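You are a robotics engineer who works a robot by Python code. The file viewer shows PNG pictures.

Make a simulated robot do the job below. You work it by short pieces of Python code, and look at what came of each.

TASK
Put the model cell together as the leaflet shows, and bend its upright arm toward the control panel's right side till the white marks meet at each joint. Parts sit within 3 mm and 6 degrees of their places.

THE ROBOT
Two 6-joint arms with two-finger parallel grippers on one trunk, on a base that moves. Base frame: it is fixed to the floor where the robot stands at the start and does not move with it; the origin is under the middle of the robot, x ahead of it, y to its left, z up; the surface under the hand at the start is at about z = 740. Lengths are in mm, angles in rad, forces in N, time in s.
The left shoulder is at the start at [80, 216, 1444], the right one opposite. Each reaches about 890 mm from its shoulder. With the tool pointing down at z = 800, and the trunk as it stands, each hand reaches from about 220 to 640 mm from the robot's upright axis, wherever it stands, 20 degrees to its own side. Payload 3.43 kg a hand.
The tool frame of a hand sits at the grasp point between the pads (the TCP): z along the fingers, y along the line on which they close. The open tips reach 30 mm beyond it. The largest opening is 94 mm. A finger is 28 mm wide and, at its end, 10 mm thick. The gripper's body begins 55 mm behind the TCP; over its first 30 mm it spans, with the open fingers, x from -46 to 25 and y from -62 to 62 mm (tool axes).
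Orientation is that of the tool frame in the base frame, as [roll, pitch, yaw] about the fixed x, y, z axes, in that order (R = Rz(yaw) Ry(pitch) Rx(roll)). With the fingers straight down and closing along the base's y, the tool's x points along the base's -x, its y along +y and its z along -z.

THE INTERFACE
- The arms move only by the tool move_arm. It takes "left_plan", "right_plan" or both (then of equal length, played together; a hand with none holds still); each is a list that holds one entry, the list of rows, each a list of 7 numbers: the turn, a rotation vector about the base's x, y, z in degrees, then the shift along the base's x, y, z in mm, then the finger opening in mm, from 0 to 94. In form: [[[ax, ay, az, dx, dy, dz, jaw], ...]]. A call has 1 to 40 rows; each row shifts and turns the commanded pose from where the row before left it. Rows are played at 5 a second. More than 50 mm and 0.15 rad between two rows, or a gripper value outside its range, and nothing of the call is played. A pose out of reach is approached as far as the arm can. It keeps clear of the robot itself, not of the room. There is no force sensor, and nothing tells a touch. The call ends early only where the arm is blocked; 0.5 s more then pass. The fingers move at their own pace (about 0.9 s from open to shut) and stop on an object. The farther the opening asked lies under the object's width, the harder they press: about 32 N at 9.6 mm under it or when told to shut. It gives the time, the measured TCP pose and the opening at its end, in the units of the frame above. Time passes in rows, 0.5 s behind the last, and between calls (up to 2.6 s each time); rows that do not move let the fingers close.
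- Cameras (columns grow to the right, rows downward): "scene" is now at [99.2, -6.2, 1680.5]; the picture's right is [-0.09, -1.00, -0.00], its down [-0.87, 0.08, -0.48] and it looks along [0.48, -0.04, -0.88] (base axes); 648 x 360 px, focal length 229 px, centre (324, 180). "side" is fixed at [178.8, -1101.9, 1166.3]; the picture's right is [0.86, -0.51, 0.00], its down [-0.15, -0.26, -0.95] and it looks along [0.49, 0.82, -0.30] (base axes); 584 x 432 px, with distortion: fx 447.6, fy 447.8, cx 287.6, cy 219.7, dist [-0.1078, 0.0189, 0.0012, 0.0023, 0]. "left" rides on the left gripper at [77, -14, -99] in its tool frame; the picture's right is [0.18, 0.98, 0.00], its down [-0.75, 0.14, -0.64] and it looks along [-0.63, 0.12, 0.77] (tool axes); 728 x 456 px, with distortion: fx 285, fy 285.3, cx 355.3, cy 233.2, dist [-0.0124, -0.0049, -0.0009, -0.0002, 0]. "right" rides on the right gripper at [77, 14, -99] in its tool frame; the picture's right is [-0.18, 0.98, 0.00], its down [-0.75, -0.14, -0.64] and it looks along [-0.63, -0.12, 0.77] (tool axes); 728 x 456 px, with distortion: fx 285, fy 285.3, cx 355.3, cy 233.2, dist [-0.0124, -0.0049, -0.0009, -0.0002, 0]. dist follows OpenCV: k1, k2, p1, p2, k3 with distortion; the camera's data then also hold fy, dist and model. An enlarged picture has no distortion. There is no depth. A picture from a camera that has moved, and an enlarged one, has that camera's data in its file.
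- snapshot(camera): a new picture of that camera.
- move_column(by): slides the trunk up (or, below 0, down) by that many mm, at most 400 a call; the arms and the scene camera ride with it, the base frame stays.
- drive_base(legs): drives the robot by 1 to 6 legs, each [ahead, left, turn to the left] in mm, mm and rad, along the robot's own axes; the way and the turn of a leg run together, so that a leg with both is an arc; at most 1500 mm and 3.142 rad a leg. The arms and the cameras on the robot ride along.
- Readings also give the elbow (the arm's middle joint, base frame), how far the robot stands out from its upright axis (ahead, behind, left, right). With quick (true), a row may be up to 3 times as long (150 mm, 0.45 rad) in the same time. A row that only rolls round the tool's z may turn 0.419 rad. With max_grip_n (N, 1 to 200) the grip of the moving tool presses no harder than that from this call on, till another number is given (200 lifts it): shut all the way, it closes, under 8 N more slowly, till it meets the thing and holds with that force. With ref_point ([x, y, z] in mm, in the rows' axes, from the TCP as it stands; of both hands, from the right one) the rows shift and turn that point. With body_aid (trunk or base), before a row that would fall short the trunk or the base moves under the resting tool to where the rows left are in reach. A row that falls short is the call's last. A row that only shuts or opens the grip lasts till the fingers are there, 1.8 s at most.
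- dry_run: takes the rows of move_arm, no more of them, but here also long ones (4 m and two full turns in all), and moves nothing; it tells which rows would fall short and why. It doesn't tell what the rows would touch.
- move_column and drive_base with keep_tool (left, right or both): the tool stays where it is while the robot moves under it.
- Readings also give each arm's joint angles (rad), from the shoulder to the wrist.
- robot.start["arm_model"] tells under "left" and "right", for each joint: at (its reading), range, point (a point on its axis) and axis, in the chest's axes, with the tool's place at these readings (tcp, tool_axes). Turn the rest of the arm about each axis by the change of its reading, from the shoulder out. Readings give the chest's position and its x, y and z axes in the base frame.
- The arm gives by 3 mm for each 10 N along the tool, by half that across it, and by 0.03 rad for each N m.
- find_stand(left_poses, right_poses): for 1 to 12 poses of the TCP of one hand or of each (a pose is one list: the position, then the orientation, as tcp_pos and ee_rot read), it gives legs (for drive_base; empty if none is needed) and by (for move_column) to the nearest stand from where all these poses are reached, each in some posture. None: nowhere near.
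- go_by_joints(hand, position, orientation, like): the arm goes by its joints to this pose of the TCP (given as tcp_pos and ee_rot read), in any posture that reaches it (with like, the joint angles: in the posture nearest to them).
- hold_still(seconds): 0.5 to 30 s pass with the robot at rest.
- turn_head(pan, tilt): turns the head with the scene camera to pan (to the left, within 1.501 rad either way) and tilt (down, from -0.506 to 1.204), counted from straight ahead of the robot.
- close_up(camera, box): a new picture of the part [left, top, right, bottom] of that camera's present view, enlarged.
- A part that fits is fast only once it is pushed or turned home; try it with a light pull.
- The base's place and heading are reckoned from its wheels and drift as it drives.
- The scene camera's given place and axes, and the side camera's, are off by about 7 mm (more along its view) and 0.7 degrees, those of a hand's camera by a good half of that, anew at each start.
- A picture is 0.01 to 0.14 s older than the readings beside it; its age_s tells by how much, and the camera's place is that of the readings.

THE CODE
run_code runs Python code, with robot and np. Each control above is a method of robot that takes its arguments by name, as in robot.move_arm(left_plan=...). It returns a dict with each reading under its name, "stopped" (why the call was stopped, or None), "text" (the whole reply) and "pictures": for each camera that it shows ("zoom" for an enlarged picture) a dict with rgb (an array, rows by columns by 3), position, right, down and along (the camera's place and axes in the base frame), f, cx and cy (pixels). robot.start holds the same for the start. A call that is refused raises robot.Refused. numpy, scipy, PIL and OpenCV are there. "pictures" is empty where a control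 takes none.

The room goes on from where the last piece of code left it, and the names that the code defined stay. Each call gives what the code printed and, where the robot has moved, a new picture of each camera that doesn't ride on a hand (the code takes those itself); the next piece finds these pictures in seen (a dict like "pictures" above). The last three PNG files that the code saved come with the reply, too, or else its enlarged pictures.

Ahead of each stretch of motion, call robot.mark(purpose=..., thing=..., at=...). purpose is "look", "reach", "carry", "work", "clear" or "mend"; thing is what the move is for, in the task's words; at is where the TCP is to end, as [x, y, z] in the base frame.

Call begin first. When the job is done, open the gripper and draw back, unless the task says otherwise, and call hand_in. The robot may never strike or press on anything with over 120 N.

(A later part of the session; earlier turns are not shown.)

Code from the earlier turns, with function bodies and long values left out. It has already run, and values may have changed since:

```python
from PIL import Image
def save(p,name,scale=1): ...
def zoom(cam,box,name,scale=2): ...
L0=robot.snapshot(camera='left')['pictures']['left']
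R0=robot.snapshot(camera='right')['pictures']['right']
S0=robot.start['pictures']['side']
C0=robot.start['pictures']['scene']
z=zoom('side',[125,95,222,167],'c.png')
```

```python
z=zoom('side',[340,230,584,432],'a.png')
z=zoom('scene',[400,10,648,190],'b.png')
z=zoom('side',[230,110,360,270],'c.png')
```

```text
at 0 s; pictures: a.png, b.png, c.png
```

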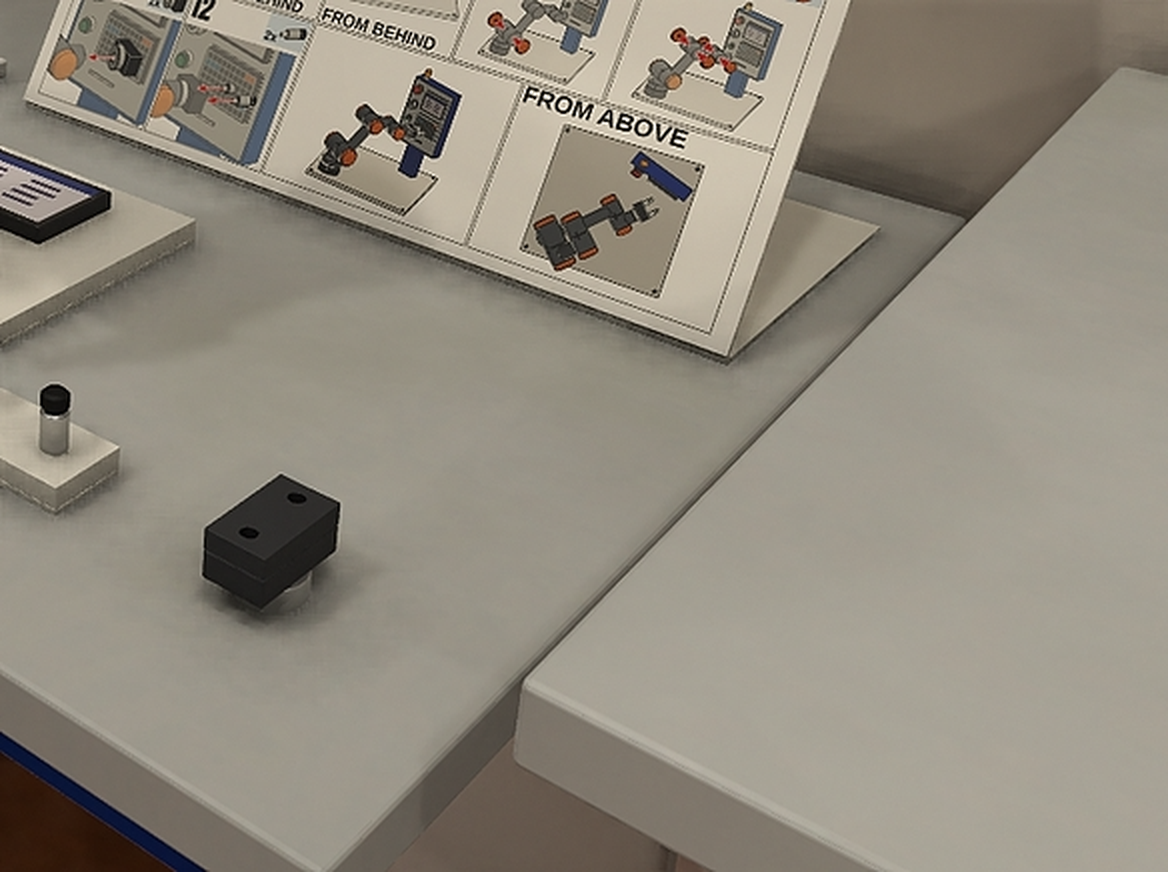

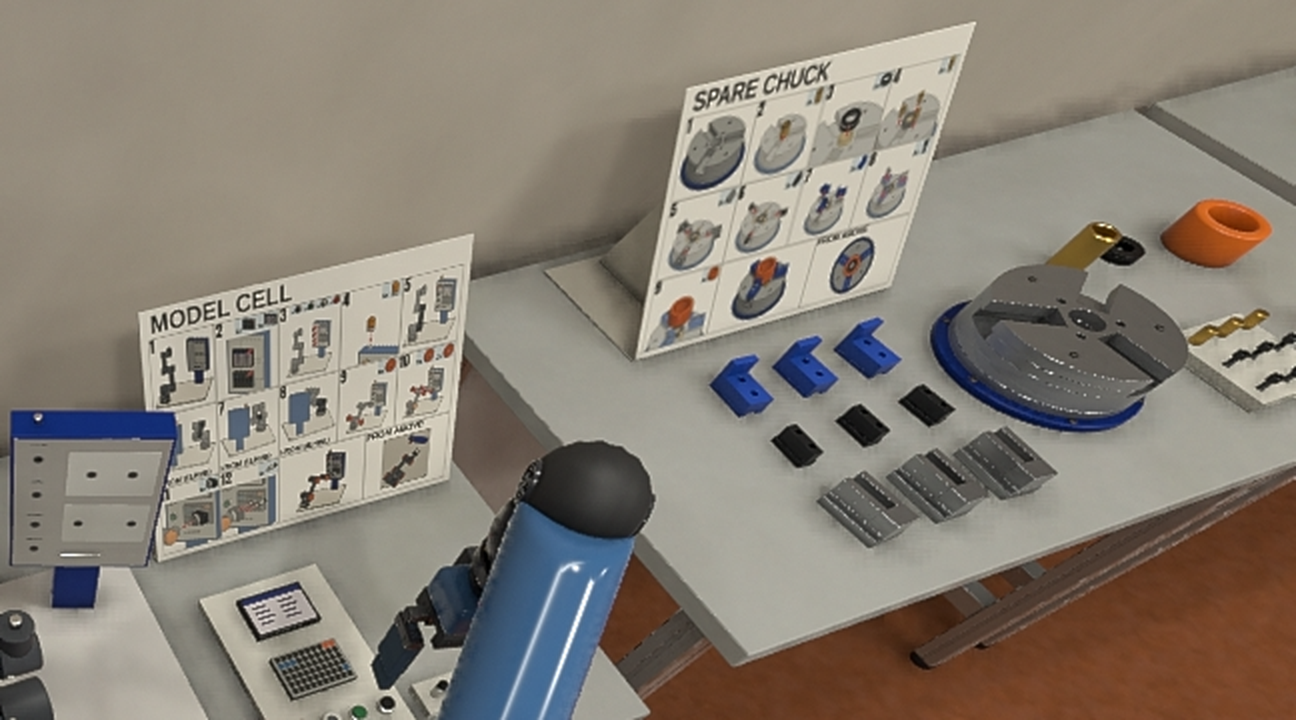

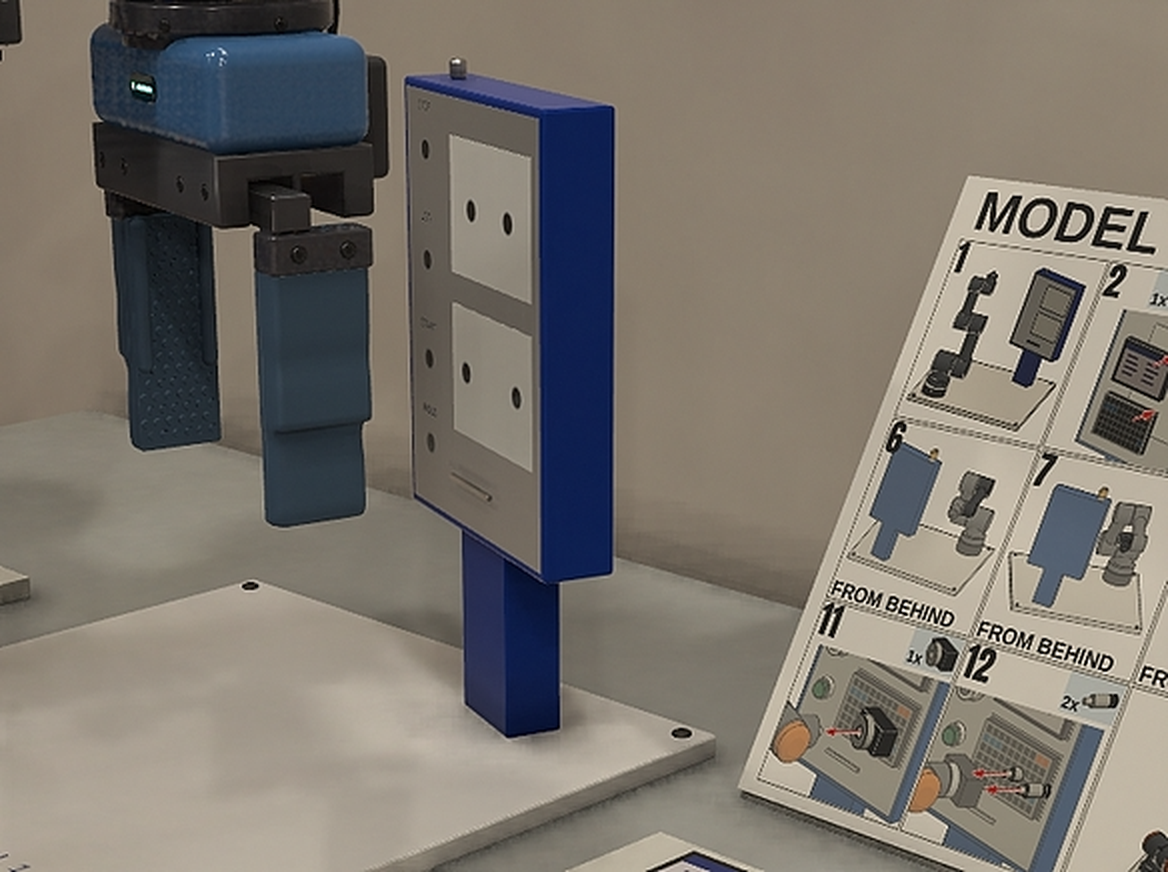

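```python
import cv2
from scipy.spatial.transform import Rotation as Rot
from scipy.optimize import least_squares
from PIL import ImageDraw
np.set_printoptions(precision=2,suppress=True,linewidth=160)
P={}   # stored pictures
state=dict(robot.start)
def upd(r):
    for k,v in r.items():
        if k not in('pictures','text'): state[k]=v
    return r
def pose(h,s=None):
    s=s or state
    return np.array(s[h+'_tcp_pos'],float),Rot.from_euler('xyz',s[h+'_ee_rot']).as_matrix()
def shot(name,cam,box=None,show=True,scale=2):
    if box is None:
        r=robot.snapshot(camera=cam); p=dict(r['pictures'][cam])
    else:
        r=robot.close_up(camera=cam,box=[int(round(b)) for b in box]); p=dict(r['pictures']['zoom'])
    p['cam']=cam; p['name']=name; p['scale']=scale; p['state']={k:v for k,v in state.items() if k not in('pictures','arm_model','text')}
    P[name]=p
    if show: save(p,name+'.png',scale)
    return p
CAL={c:np.zeros(6) for c in('left','right','side','scene')}
def campose(p,cal=None):
    d=(cal or CAL)[p['cam']]
    R=np.array([p['right'],p['down'],p['along']],float).T
    U,_,Vt=np.linalg.svd(R); R=U@Vt
    return np.array(p['position'],float)+R@d[:3], R@Rot.from_rotvec(d[3:]).as_matrix()
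def K(p): return np.array([[p['f'],0,p['cx']],[0,p.get('fy',p['f']),p['cy']],[0,0,1.]])
OFF=0.5  # pixel centre convention handled below
def proj(p,X,cal=None):
    # returns coords in the displayed (scaled) picture, continuous coordinates with origin at corner
    c,R=campose(p,cal); Y=(np.atleast_2d(X)-c)@R
    x=Y[:,0]/Y[:,2]; y=Y[:,1]/Y[:,2]
    if 'dist' in p and p['dist'] is not None:
        k1,k2,p1,p2,k3=p['dist']; r2=x*x+y*y; g=1+k1*r2+k2*r2*r2+k3*r2**3
        x,y=x*g+2*p1*x*y+p2*(r2+2*x*x), y*g+p1*(r2+2*y*y)+2*p2*x*y
    uv=np.stack([p['f']*x+p['cx'],p.get('fy',p['f'])*y+p['cy']],1)*p['scale']
    return uv if np.ndim(X)>1 else uv[0]
def ray(p,uv,cal=None):
    c,R=campose(p,cal); uv=np.array(uv,float)/p['scale']
    if 'dist' in p and p['dist'] is not None:
        x,y=cv2.undistortPoints(uv.reshape(1,1,2),K(p),np.array(p['dist']))[0,0]
    else: x,y=(uv[0]-p['cx'])/p['f'],(uv[1]-p['cy'])/p.get('fy',p['f'])
    d=R@np.array([x,y,1.]); return c,d/np.linalg.norm(d)
def onplane(p,uv,pt,n=(0,0,1),cal=None):
    if isinstance(p,str): p=P[p]
    if np.isscalar(pt): pt=np.array([0,0,pt])
    c,d=ray(p,uv,cal); n=np.array(n,float); return c+d*((pt-c)@n)/(d@n)
def tri(obs,cal=None):
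    A=np.zeros((3,3));b=np.zeros(3);rs=[]
    for n,uv in obs:
        c,d=ray(P[n],uv,cal); M=np.eye(3)-np.outer(d,d); A+=M;b+=M@c; rs.append((M,c))
    X=np.linalg.solve(A,b); return X,np.array([np.linalg.norm(M@(X-c)) for M,c in rs])
r=robot.snapshot(camera='right'); print([k for k in r.keys()]); print(r['text'])
shot('s1','side',[130,95,330,290]); shot('c1','scene',[295,100,435,240]); shot('r1','right',[420,30,728,440])
for n in('s1','c1','r1'): print({k:v for k,v in P[n].items() if k not in('rgb','state')},P[n]['rgb'].shape)
```

```text
['stopped', 'text', 'taken', 'pictures']
taken
{'position': array([  178.8, -1101.9,  1166.3]), 'right': array([ 0.86, -0.51,  0.  ]), 'down': array([-0.15, -0.26, -0.95]), 'along': array([ 0.49,  0.82, -0.3 ]), 'f': 980.1, 'cx': 422.3, 'cy': 279.9, 'age_s': 0.115, 'cam': 'side', 'name': 's1', 'scale': 2} (436, 584, 3)
{'position': array([  99.2,   -6.2, 1680.5]), 'right': array([-0.09, -1.  , -0.  ]), 'down': array([-0.87,  0.08, -0.48]), 'along': array([ 0.48, -0.04, -0.88]), 'f': 589.2, 'cx': 218.6, 'cy': 205.7, 'age_s': 0.131, 'cam': 'scene', 'name': 'c1', 'scale': 2} (360, 648, 3)
{'position': array([ 392.1, -418. , 1099.4]), 'right': array([0.18, 0.98, 0.  ]), 'down': array([ 0.75, -0.14,  0.64]), 'along': array([ 0.63, -0.12, -0.77]), 'f': 295.4, 'cx': 306.4, 'cy': 223.3, 'age_s': 0.127, 'cam': 'right', 'name': 'r1', 'scale': 2} (453, 728, 3)
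at 0 s; pictures: s1.png, c1.png, r1.png
```

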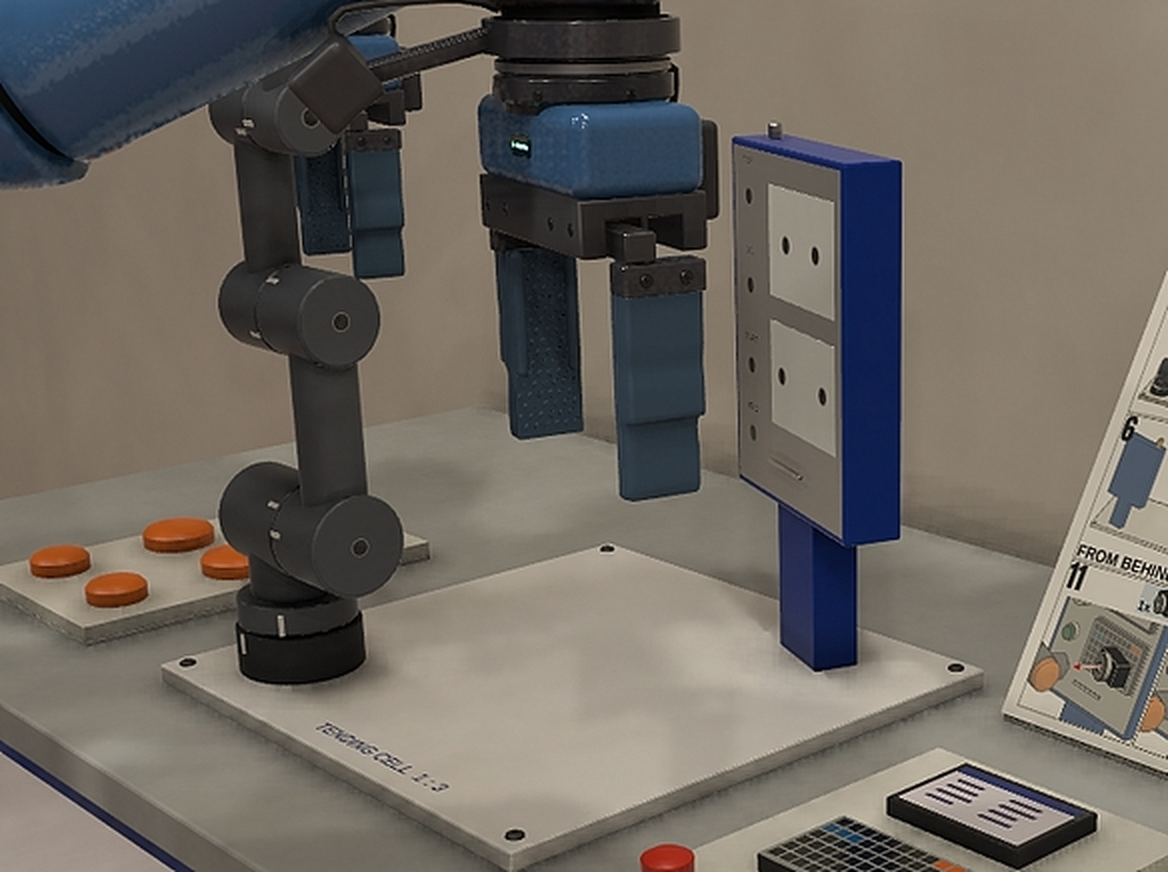

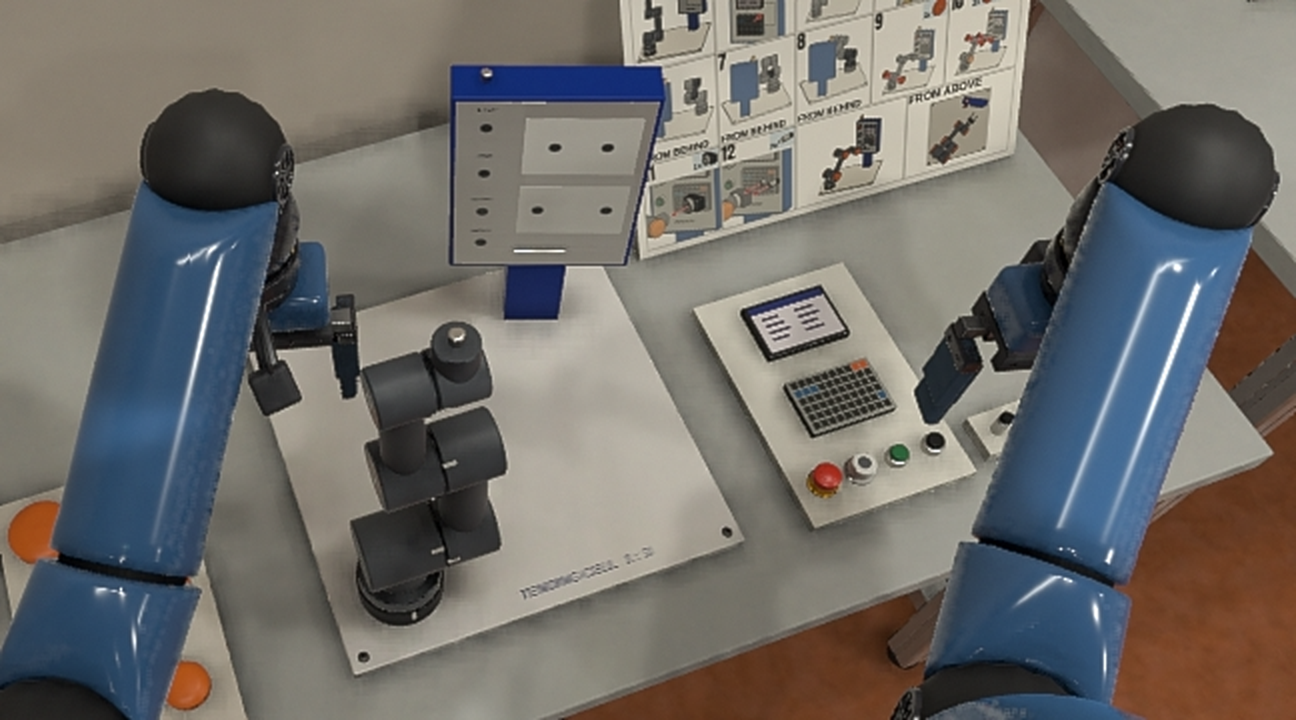

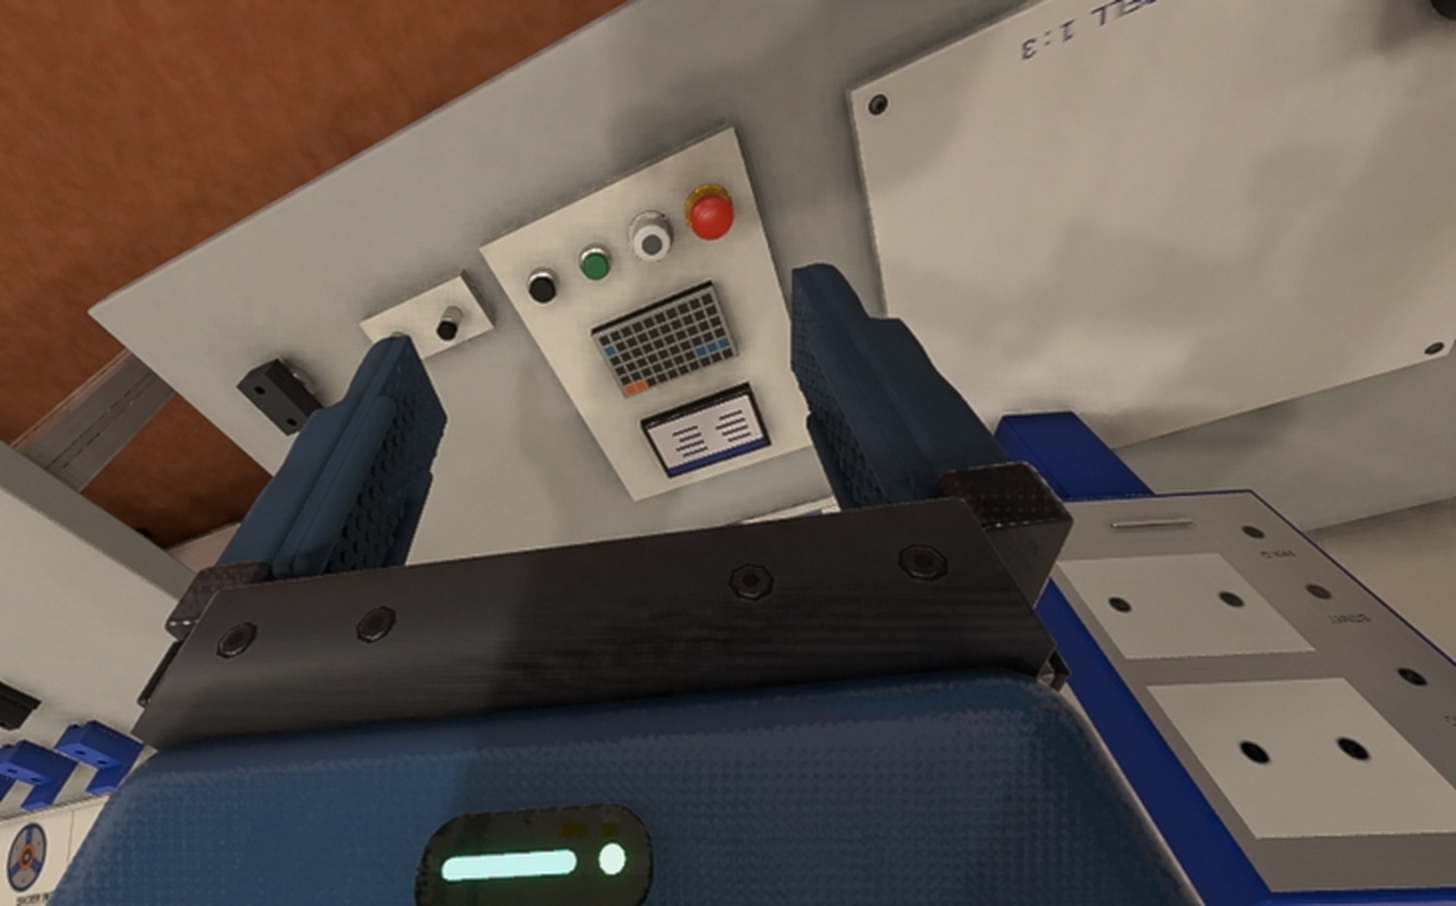

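```python
P['l0']=dict(L0,cam='left',name='l0',scale=2,state=dict(P['s1']['state']))
obs={
'scrL':[('s1',(786,245)),('c1',(555,147)),('r1',(1352,748)),('l0',None)],
'scrR':[('s1',(815,256)),('c1',(608,147)),('r1',(1254,751)),('l0',(44,713))],
'keyL':[('s1',(782,376)),('c1',(537,210)),('r1',(1231,599))],
'keyR':[('s1',(822,396)),('c1',(606,210)),('r1',(1119,604)),('l0',(65,539))],
'h1':[('s1',(748,195)),('c1',(486,128))],
'h2':[('s1',(750,285)),('c1',(484,173)),('r1',(1411,676))],
'h3':[('s1',(752,364)),('c1',(482,211)),('r1',(1319,591))],
'h4':[('s1',(753,432)),('c1',(481,242)),('r1',(1253,532))],
'sFL':[('s1',(187,662)),('c1',(363,657))],
'sFR':[('s1',(515,834)),('c1',(727,532)),('r1',(878,104))],
'sBL':[('s1',(607,548)),('r1',(1434,348)),('l0',(712,423))],
'peg':[('s1',(775,124)),('c1',(487,72))],
'pTFR':[('s1',(843,166)),('c1',(664,98))],
'pTBR':[('s1',(901,160)),('c1',(661,67))],
'pTFL':[('s1',(733,137)),('c1',(451,97))],
'pBFR':[('s1',(845,545)),('c1',(626,267))],
'pBFL':[('s1',(739,478)),('c1',(449,266)),('r1',(1252,489))],
'red':[('s1',(667,853)),('c1',(827,475)),('r1',(711,218))],
'scrnFR':[('s1',(1024,846)),('c1',(849,327)),('r1',(641,423))],
'scrnFL':[('s1',(888,800)),('c1',(769,358)),('r1',(751,387))],
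}
X={}
for k,o in obs.items():
    o=[a for a in o if a[1] is not None]; obs[k]=o
    X[k],e=tri(o); print(k,X[k],e)
```

```text
scrL [ 701.74 -153.19  995.05] [10.54  8.02  7.27]
scrR [ 708.32 -183.27  991.21] [11.81 14.01  8.27 13.73]
keyL [ 701.91 -145.29  920.38] [10.23  8.58  7.1 ]
keyR [ 693.56 -203.31  922.65] [9.09 9.38 6.99 2.63]
h1 [ 703.51  -97.44 1021.12] [8.34 8.34]
h2 [ 706.97 -100.36  964.83] [10.44  8.29  7.5 ]
h3 [ 706.6  -100.41  918.36] [10.53  8.56  7.31]
h4 [ 705.96 -101.05  877.81] [10.32  8.92  7.27]
sFL [391.79  27.94 758.08] [6.9 6.9]
sFR [ 474.25 -290.1   754.74] [6.27 7.84 5.1 ]
sBL [696.22  95.74 756.2 ] [8.66 7.55 4.88]
peg [ 721.04  -98.83 1060.02] [8.37 8.37]
pTFR [ 692.82 -224.03 1050.34] [7.36 7.36]
pTBR [ 724.3  -228.03 1050.88] [8.82 8.82]
pTFL [ 707.91  -71.59 1051.22] [8.47 8.47]
pBFR [ 691.89 -224.65  847.25] [8.63 8.63]
pBFL [709.5  -74.36 843.13] [10.18  9.69  6.97]
red [ 510.23 -381.06  774.47] [6.43 7.92 4.67]
scrnFR [ 658.1  -442.33  764.34] [9.78 5.59 7.33]
scrnFL [ 636.45 -362.39  762.25] [7.87 7.7  4.28]
at 0 s; pictures: none, as the robot has not moved
```

```python
SIZE={'side':(584,432),'scene':(648,360),'left':(728,456),'right':(728,456)}
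def curcam(cam):
    p=dict(robot.snapshot(camera=cam)['pictures'][cam]); p['cam']=cam; p['scale']=1; return p
def look(name,cam,Xw,mag=6,show=True,scale=2,base=None):
    b=base or curcam(cam); u,v=proj(b,np.array(Xw,float)); W,H=SIZE[cam]; w,h=W/mag/2,H/mag/2
    u=min(max(u,w),W-w); v=min(max(v,h),H-h)
    return shot(name,cam,[u-w,v-h,u+w,v+h],show,scale)
def overlay(name,pts,out=None,lines=None,r=4):
    p=P[name]; im=Image.fromarray(p['rgb']); im=im.resize((im.width*p['scale'],im.height*p['scale']),Image.LANCZOS); d=ImageDraw.Draw(im)
    for k,x in (pts.items() if isinstance(pts,dict) else enumerate(pts)):
        u,v=proj(p,np.array(x,float)); d.line([u-r,v,u+r,v],fill=(0,255,0)); d.line([u,v-r,u,v+r],fill=(0,255,0))
        if isinstance(k,str): d.text((u+5,v+3),k,fill=(255,255,0))
    for l in lines or []:
        uv=proj(p,np.array(l,float)); d.line([tuple(a) for a in uv],fill=(0,255,255))
    im.save((out or name)+'.png')
shot('s2','side',[172,140,269,212]); shot('r2','right',[200,125,500,250]); shot('l2','left',[210,120,510,250])
```

```text
at 0 s; pictures: s2.png, r2.png, l2.png
```

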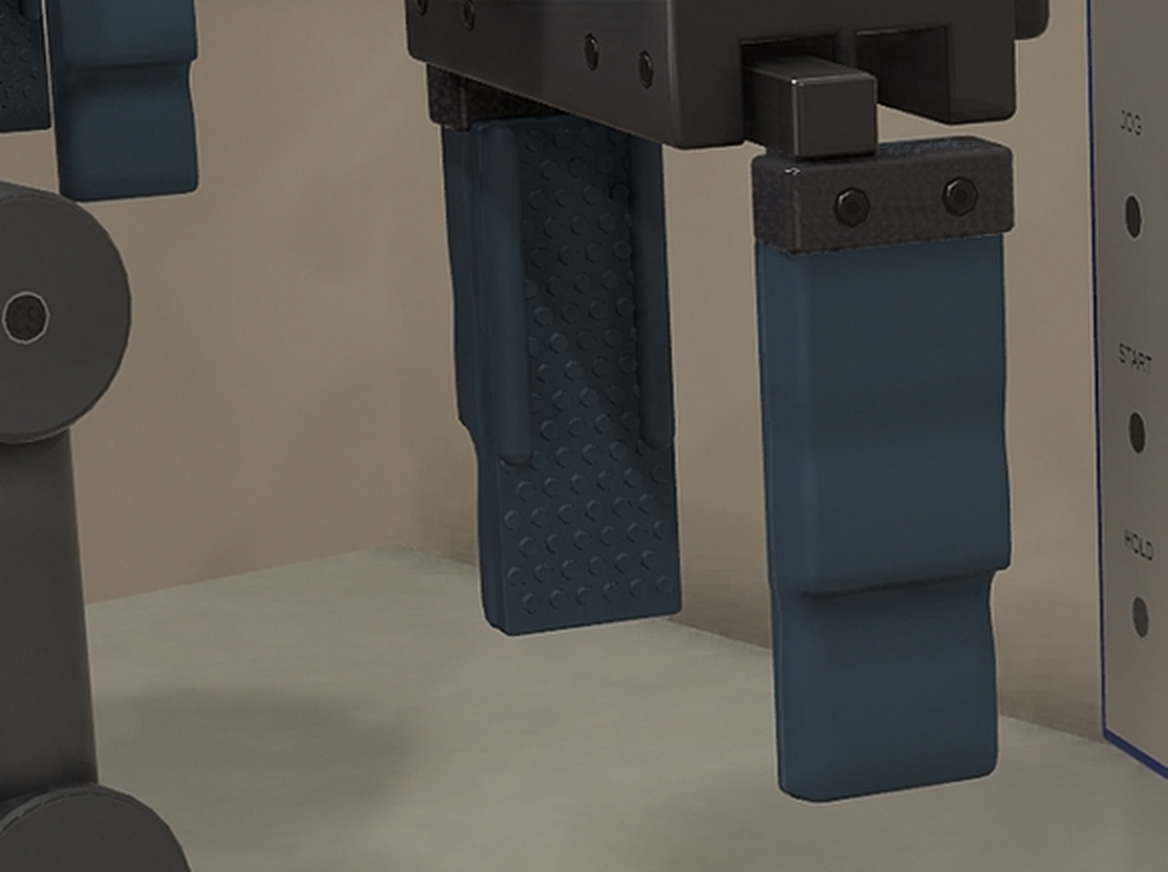

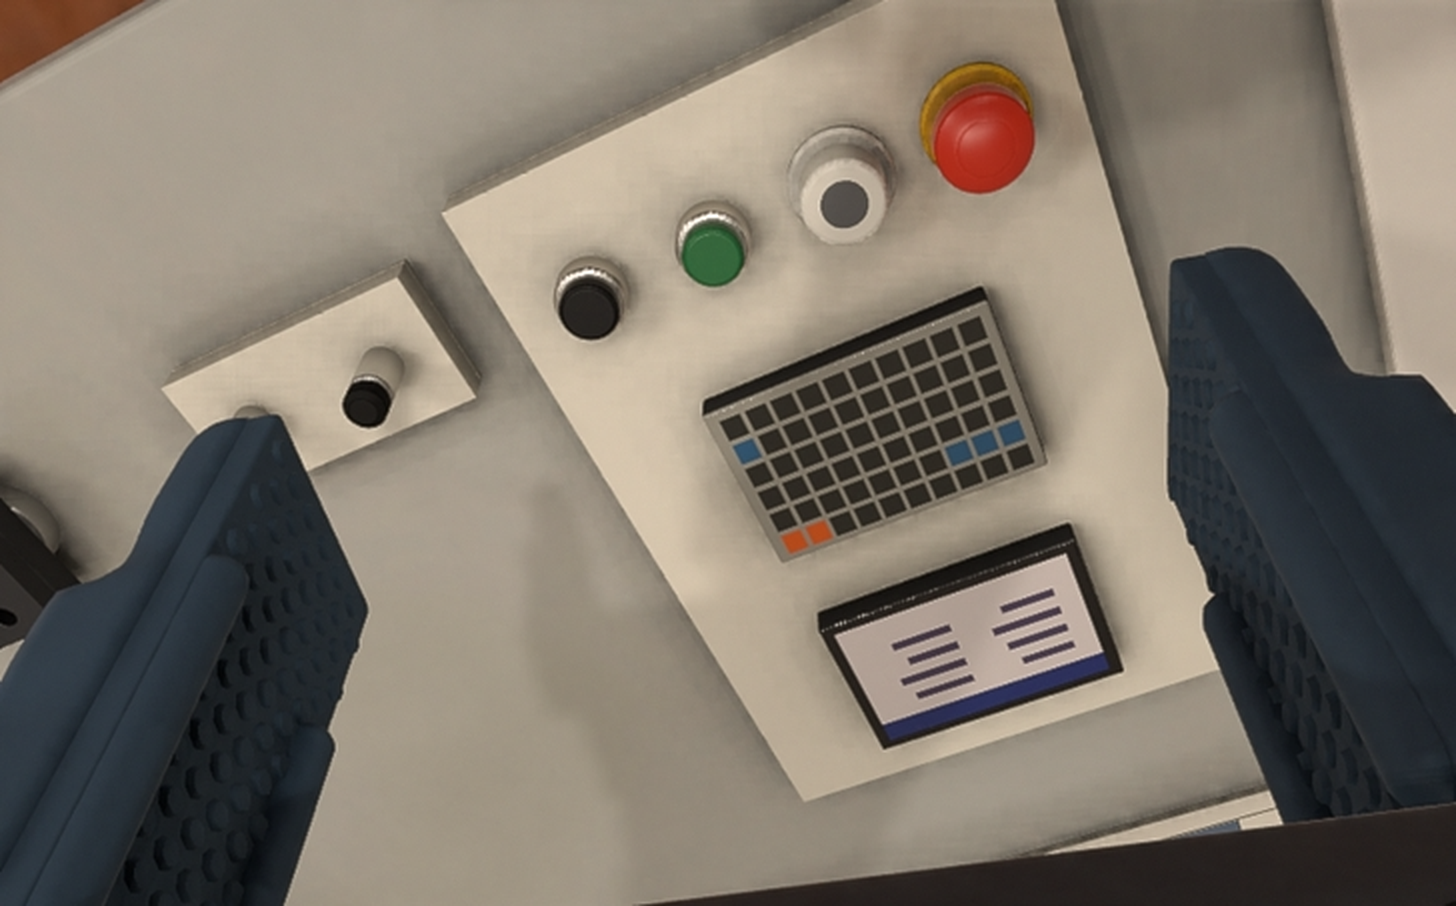

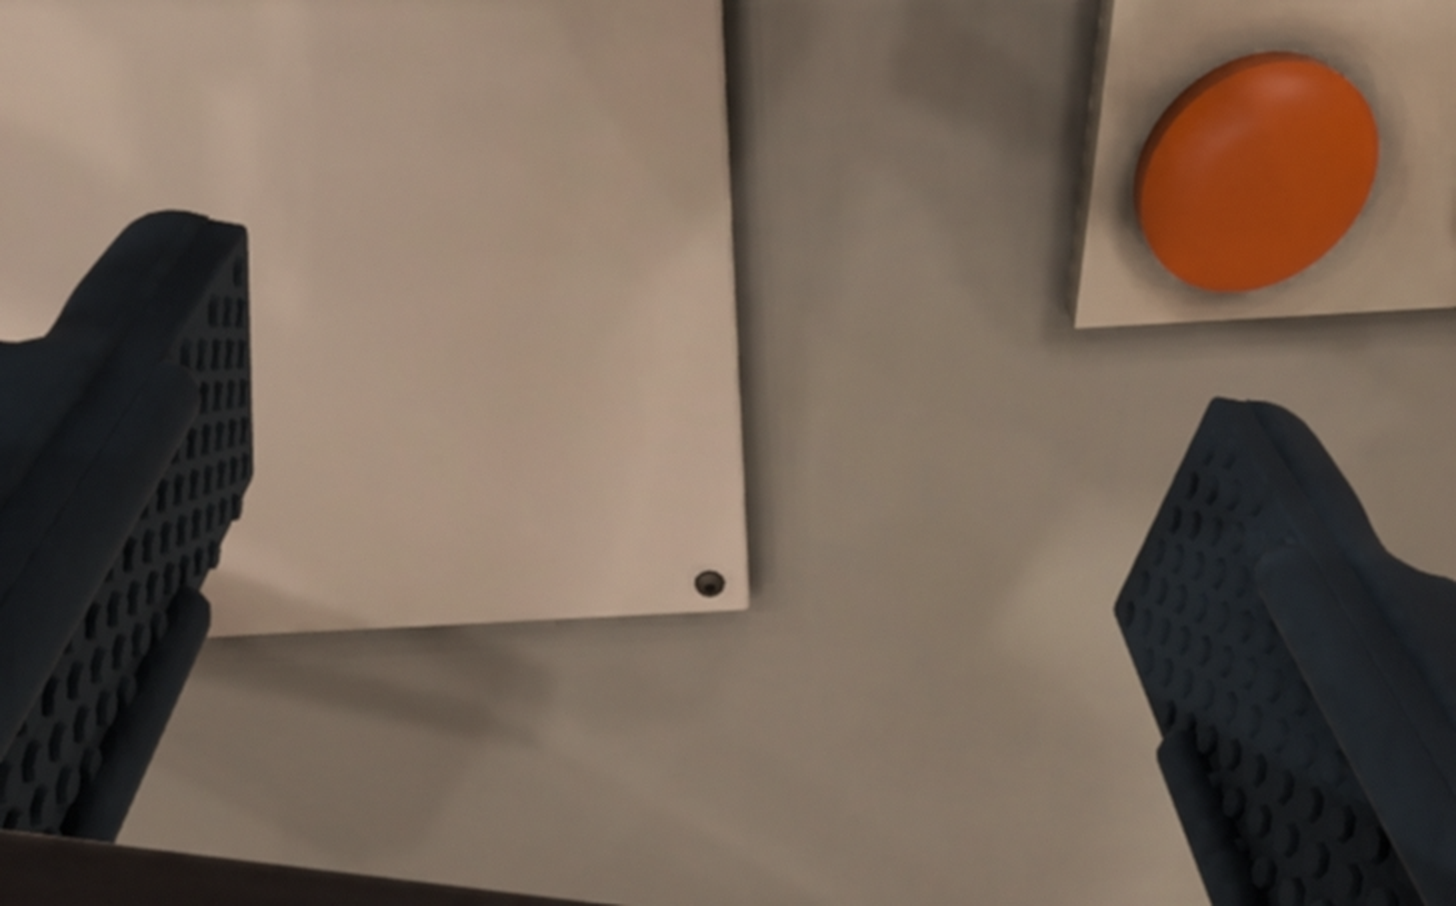

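```python
from scipy import ndimage as ndi
def blob(name,uv,rad,dark=True,chan=None,frac=0.5,ret=False):
    p=P[name]; s=p['scale']; g=p['rgb'].astype(float).mean(2) if chan is None else chan(p['rgb'].astype(float))
    if not dark: g=-g
    u,v=np.array(uv)/s; R=rad/s
    x0,x1,y0,y1=int(max(0,u-R)),int(min(g.shape[1],u+R+1)),int(max(0,v-R)),int(min(g.shape[0],v+R+1))
    w=g[y0:y1,x0:x1]; k=4; w=cv2.resize(w,None,fx=k,fy=k,interpolation=cv2.INTER_CUBIC); w=ndi.gaussian_filter(w,2)
    bg=np.median(np.r_[w[0],w[-1],w[:,0],w[:,-1]])
    h_,w_=w.shape; fg=np.percentile(w[h_//4:3*h_//4,w_//4:3*w_//4],3)
    m=ndi.binary_fill_holes(w<bg+(fg-bg)*frac); lab,n=ndi.label(m)
    best=None
    for i in range(1,n+1):
        ys,xs=np.nonzero(lab==i)
        if len(xs)<40: continue
        c=np.array([(xs.mean()+.5)/k+x0,(ys.mean()+.5)/k+y0]); dd=np.hypot(*(c-[u,v]))
        if best is None or dd<best[0]: best=(dd,c,xs,ys)
    ev=np.linalg.eigvalsh(np.cov(best[2],best[3])); ax=4*np.sqrt(ev)/k*s
    return (best[1]*s,ax) if ret else best[1]*s
def refine(k,src,uv,mag=6,rad=None,**kw):
    # new sharp enlargement round a pixel of an older picture (same camera pose), blob centre in it
    p=P[src]; c,d=ray(p,uv); nm=f'{src}_{k}'
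    look(nm,p['cam'],c+d*500,mag,show=False)
    u=proj(P[nm],c+d*500)
    rad=rad or 6.5*P[nm]['f']*2/np.linalg.norm(X[k]-c)*1.3
    b,ax=blob(nm,u,rad,ret=True,**kw); print(nm,u,b,'dia mm',ax/2/P[nm]['f']*((X[k]-c)@P[nm]['along']))
    return (nm,tuple(b))
OB={}
for k in['scrL','scrR','keyL','keyR','h1','h2','h3','h4','sFL','sFR','sBL']:
    OB[k]=[]
    for n,uv in obs[k]:
        try: OB[k].append(refine(k,n,uv))
        except Exception as e: print(k,n,'fail',e)
```

```text
s1_scrL [583.54 440.29] [583.04 442.55] dia mm [3.66 9.51]
c1_scrL [646.85 355.11] [647.26 356.84] dia mm [6.21 9.47]
r1_scrL [1044.86  452.61] [1047.02  458.23] dia mm [ 6.36 12.43]
s1_scrR [583.87 433.67] [584.69 433.99] dia mm [3.84 9.53]
c1_scrR [650.5  355.11] [650.06 357.38] dia mm [6.24 9.6 ]
r1_scrR [694.29 441.14] [695.6  450.71] dia mm [ 6.83 12.9 ]
l0_scrR [296.04 458.18] [297.12 460.44] dia mm [ 7.87 12.31]
s1_keyL [583.58 436.06] [583.   437.97] dia mm [3.58 9.32]
c1_keyL [652.85 358.1 ] [654.17 358.91] dia mm [5.82 9.42]
r1_keyL [703.14 441.69] [704.33 445.92] dia mm [ 5.83 12.45]
s1_keyR [584.75 441.7 ] [585.83 444.65] dia mm [3.71 9.2 ]
c1_keyR [645.84 358.1 ] [646.31 359.67] dia mm [5.73 9.47]
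r1_keyR [713.   445.44] [717.8  451.83] dia mm [ 6.07 11.63]
l0_keyR [412.35 454.58] [412.62 459.52] dia mm [ 6.64 12.28]
s1_h1 [589.01 437.71] [591.51 440.07] dia mm [3.17 9.02]
c1_h1 [653.86 358.78] [654.93 359.25] dia mm [5.91 8.8 ]
s1_h2 [587.78 441.42] [588.86 441.62] dia mm [3.17 8.85]
c1_h2 [649.19 355.77] [649.54 357.18] dia mm [5.86 9.06]
r1_h2 [1368.27  464.93] [1370.    470.18] dia mm [ 5.69 11.89]
s1_h3 [586.25 439.56] [586.33 441.7 ] dia mm [3.17 8.92]
c1_h3 [644.53 360.43] [645.22 362.01] dia mm [5.78 9.36]
r1_h3 [915.4  451.23] [914.26 457.41] dia mm [ 5.5  12.33]
s1_h4 [588.5  433.03] [589.52 436.17] dia mm [3.21 8.92]
c1_h4 [642.19 360.76] [641.73 361.57] dia mm [5.54 9.31]
r1_h4 [705.09 446.77] [705.85 449.49] dia mm [ 5.32 12.3 ]
s1_sFL [594.56 431.16] [596.84 433.97] dia mm [ 4.62 10.13]
c1_sFL [642.88 357.02] [644.33 357.18] dia mm [8.91 9.36]
s1_sFR [593.75 432.12] [593.08 437.13] dia mm [5.44 9.88]
c1_sFR [652.15 365.38] [652.66 365.7 ] dia mm [8.46 9.57]
r1_sFR [717.51 457.08] [717.88 460.01] dia mm [ 8.8  11.64]
s1_sBL [587.43 437.05] [588.84 440.88] dia mm [4.38 9.67]
sBL r1 fail OpenCV(4.12.0) /io/opencv/modules/imgproc/src/resize.cpp:4208: error: (-215:Assertion failed) !ssize.empty() in function 'resize'

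l0_sBL [727.76 447.4 ] [731.77 452.66] dia mm [8.24 9.53]
at 0 s; pictures: 088_zoom.png, 090_zoom.png, 092_zoom.png
```

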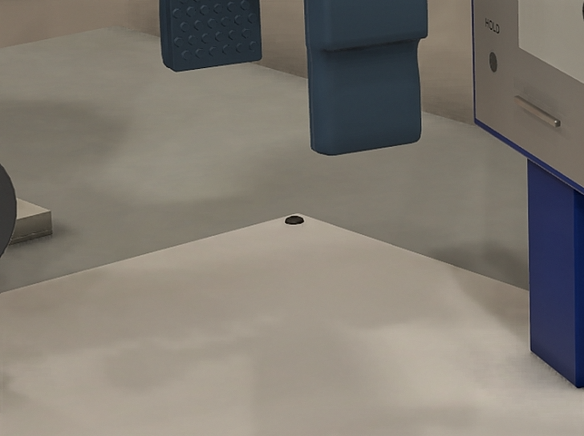

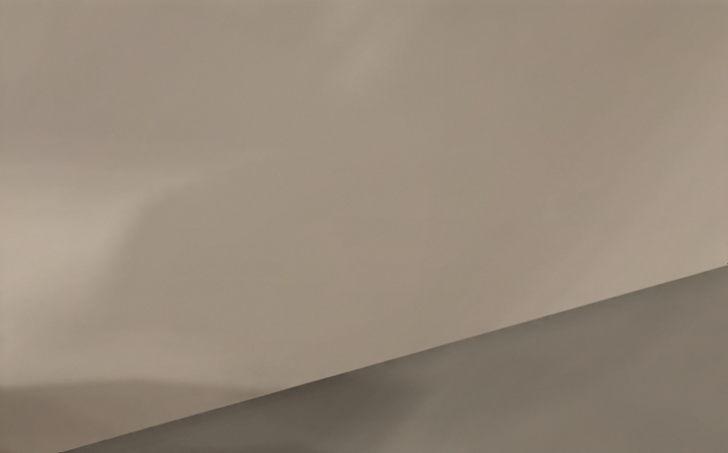

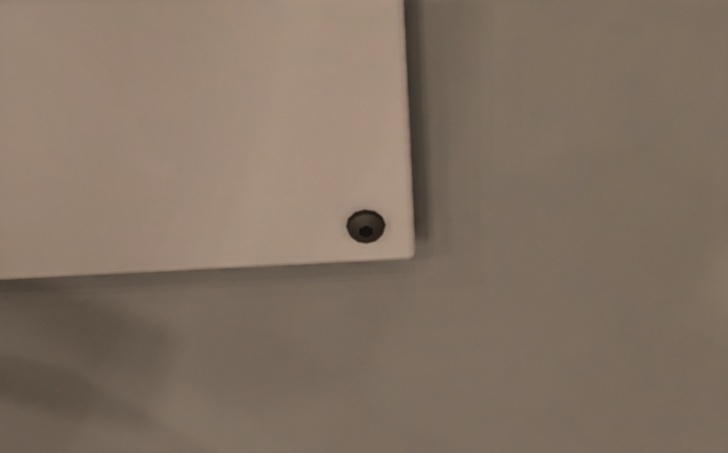

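```python
def quiet(): Image.new('RGB',(8,8)).save('q.png')
OB['sBL'].append(('r1',tuple(blob('r1',(1434,348),22))))
# tool-fixed observations: (picture, uv, hand, sx, sy)  inner pad tip corner
TOB=[('r2',(1171,261),'right',1,1),('r2',(1168,495),'right',-1,1),('r2',(278,416),'right',1,-1),('r2',(368,609),'right',-1,-1),
     ('l2',(246,226),'left',1,-1),('l2',(254,474),'left',-1,-1),('l2',(1213,398),'left',1,1),('l2',(1114,609),'left',-1,1),
     ('s2',(506,636),'right',1,1),('s2',(682,613),'right',-1,1)]
FP=np.array([13.5,30.,0.])  # pad half width, tip z, gap offset
SIG={}
def BA(extra=None,verbose=True,cams=('left','right','side','scene')):
    global FP
    keys=[k for k in OB if len(OB[k])>=2]
    x0=np.r_[np.concatenate([CAL[c] for c in cams]),FP,np.concatenate([X[k] if k in X else tri(OB[k])[0] for k in keys])]
    nc=6*len(cams)
    def unpack(x):
        cal=dict(CAL); cal.update({c:x[6*i:6*i+6] for i,c in enumerate(cams)})
        return cal,x[nc:nc+3],{k:x[nc+3+3*i:nc+6+3*i] for i,k in enumerate(keys)}
    def res(x,rep=False):
        cal,fp,pts=unpack(x); r=[]
        for c in cams:
            s=np.array([5,5,8,.008,.008,.008]) if c in('side','scene') else np.array([2.5,2.5,3.5,.005,.005,.005])
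            r+=list(cal[c]/s)
        r+=list((fp-[13.5,30,0])/[.5,.4,.4])
        for k in keys:
            for n,uv in OB[k]:
                p=P[n]; c,R=campose(p,cal); dep=(pts[k]-c)@R[:,2]
                e=(proj(p,pts[k],cal)-uv)/p['scale']/p['f']*dep
                r+=list(e/SIG.get(k,.35))
                if rep and np.abs(e).max()>rep: print(' ',k,n,e)
        for n,uv,h,sx,sy in TOB:
            p=P[n]; t,Rt=pose(h,p['state']); g=p['state'][h+'_finger_gap']
            W=t+Rt@np.array([sx*fp[0],sy*(g/2+fp[2]),fp[1]]); c,R=campose(p,cal); dep=(W-c)@R[:,2]
            e=(proj(p,W,cal)-uv)/p['scale']/p['f']*dep; r+=list(e/.4)
            if rep and np.abs(e).max()>rep: print('  tip',n,sx,sy,e)
        if extra: r+=list(extra(pts))
        return np.array(r)
    s=least_squares(res,x0,x_scale='jac',loss='soft_l1',f_scale=2)
    cal,FP,pts=unpack(s.x); CAL.update(cal); X.update(pts)
    if verbose:
        res(s.x,verbose if verbose is not True else .4); cov=np.linalg.inv(s.jac.T@s.jac); sd=np.sqrt(np.diag(cov))
        for i,c in enumerate(cams): print(c,cal[c][:3],np.degrees(cal[c][3:]),'sd',sd[6*i:6*i+3],np.degrees(sd[6*i+3:6*i+6]))
        print('FP',FP,'cost',s.cost)
        for i,k in enumerate(keys): print(k,pts[k],sd[nc+3+3*i:nc+6+3*i])
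def extra(p):
    r=[(p['sFL'][2]-p['sFR'][2])/.2,(p['sFL'][2]-p['sBL'][2])/.2,(p['scrL'][2]-p['scrR'][2])/.1,(p['keyL'][2]-p['keyR'][2])/.1]
    for k in('h2','h3','h4'): r+=list((p[k]-p['h1'])[:2]/.1)
    r+=list(((p['scrL']+p['scrR'])-(p['keyL']+p['keyR']))[:2]/.2)
    return r
BA(extra); quiet()
```

```text
scrL c1_scrL [0.41 0.29]
  scrR c1_scrR [-0.54 -0.24]
  scrR l0_scrR [-44.65  -2.8 ]
  keyR l0_keyR [0.77 1.82]
  tip r2 -1 1 [-0.15 -0.76]
  tip l2 -1 -1 [0.02 0.49]
left [-2.09 -0.12  7.21] [-0.63  0.67  0.22] sd [0.88 0.78 1.03] [0.27 0.3  0.16]
right [ 0.61 -0.11 -4.27] [-0.44  0.23  0.01] sd [0.35 0.54 0.95] [0.13 0.1  0.11]
side [2.84 3.06 2.17] [-0.33 -0.13  0.16] sd [1.87 1.18 3.13] [0.08 0.13 0.1 ]
scene [-1.22 -4.28 -2.45] [0.39 0.13 0.39] sd [2.93 3.56 3.16] [0.2  0.16 0.15]
FP [13.77 29.98  0.99] cost 294.91287809409556
scrL [ 705.23 -152.71  995.02] [1.2  1.11 0.71]
scrR [ 701.94 -191.93  994.99] [1.14 1.01 0.71]
keyL [ 706.7  -144.12  919.62] [1.21 1.13 0.8 ]
keyR [ 700.34 -200.65  919.66] [1.12 0.97 0.8 ]
h1 [ 711.1   -99.37 1016.17] [1.28 1.25 0.78]
h2 [711.1  -99.37 964.72] [1.28 1.25 0.79]
h3 [711.09 -99.36 917.65] [1.28 1.25 0.87]
h4 [711.11 -99.38 876.3 ] [1.28 1.25 0.96]
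sFL [398.29  28.01 750.16] [1.2  1.76 1.23]
sFR [ 478.16 -289.89  750.17] [0.67 0.63 1.2 ]
sBL [702.   104.03 750.17] [1.75 1.64 1.25]
at 0 s; pictures: q.png
```

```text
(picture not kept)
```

```python
o=[a for a in OB['scrR'] if a[0].startswith('l0')][0]; OB['scrR'].remove(o); OB['scrL'].append(o)
BA(extra)
```

```text
tip r2 -1 1 [-0.11 -0.7 ]
left [-0.56  0.84  8.23] [-0.23  0.17 -0.02] sd [0.55 0.64 0.87] [0.2  0.19 0.1 ]
right [ 0.36 -0.06 -3.27] [-0.37  0.3  -0.07] sd [0.33 0.52 0.83] [0.12 0.09 0.09]
side [3.94 2.67 7.06] [-0.34 -0.26  0.14] sd [1.59 1.15 2.38] [0.08 0.11 0.09]
scene [ 1.81 -2.63  2.31] [0.44 0.1  0.34] sd [2.64 3.4  2.31] [0.19 0.15 0.13]
FP [13.66 29.97  0.68] cost 11.578178422566534
scrL [ 703.31 -154.03  994.83] [0.78 0.76 0.7 ]
scrR [ 699.15 -193.83  994.84] [0.82 0.74 0.69]
keyL [ 704.07 -146.07  920.  ] [0.82 0.79 0.75]
keyR [ 698.36 -201.81  920.01] [0.79 0.71 0.75]
h1 [ 708.64 -101.34 1015.85] [0.89 0.86 0.76]
h2 [ 708.64 -101.34  964.73] [0.9  0.87 0.77]
h3 [ 708.63 -101.33  918.  ] [0.9  0.86 0.82]
h4 [ 708.64 -101.34  876.94] [0.9  0.86 0.88]
sFL [397.68  24.94 751.53] [1.02 1.21 1.06]
sFR [ 477.57 -290.82  751.54] [0.6  0.49 1.03]
sBL [699.2  101.06 751.51] [1.3  1.02 1.08]
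at 0 s; pictures: none, as the robot has not moved
```

```python
shot('s3','side',[125,180,222,252]); shot('s4','side',[120,130,217,202]); shot('c3','scene',[268,160,376,226])
```

```text
at 0 s; pictures: s3.png, s4.png, c3.png
```

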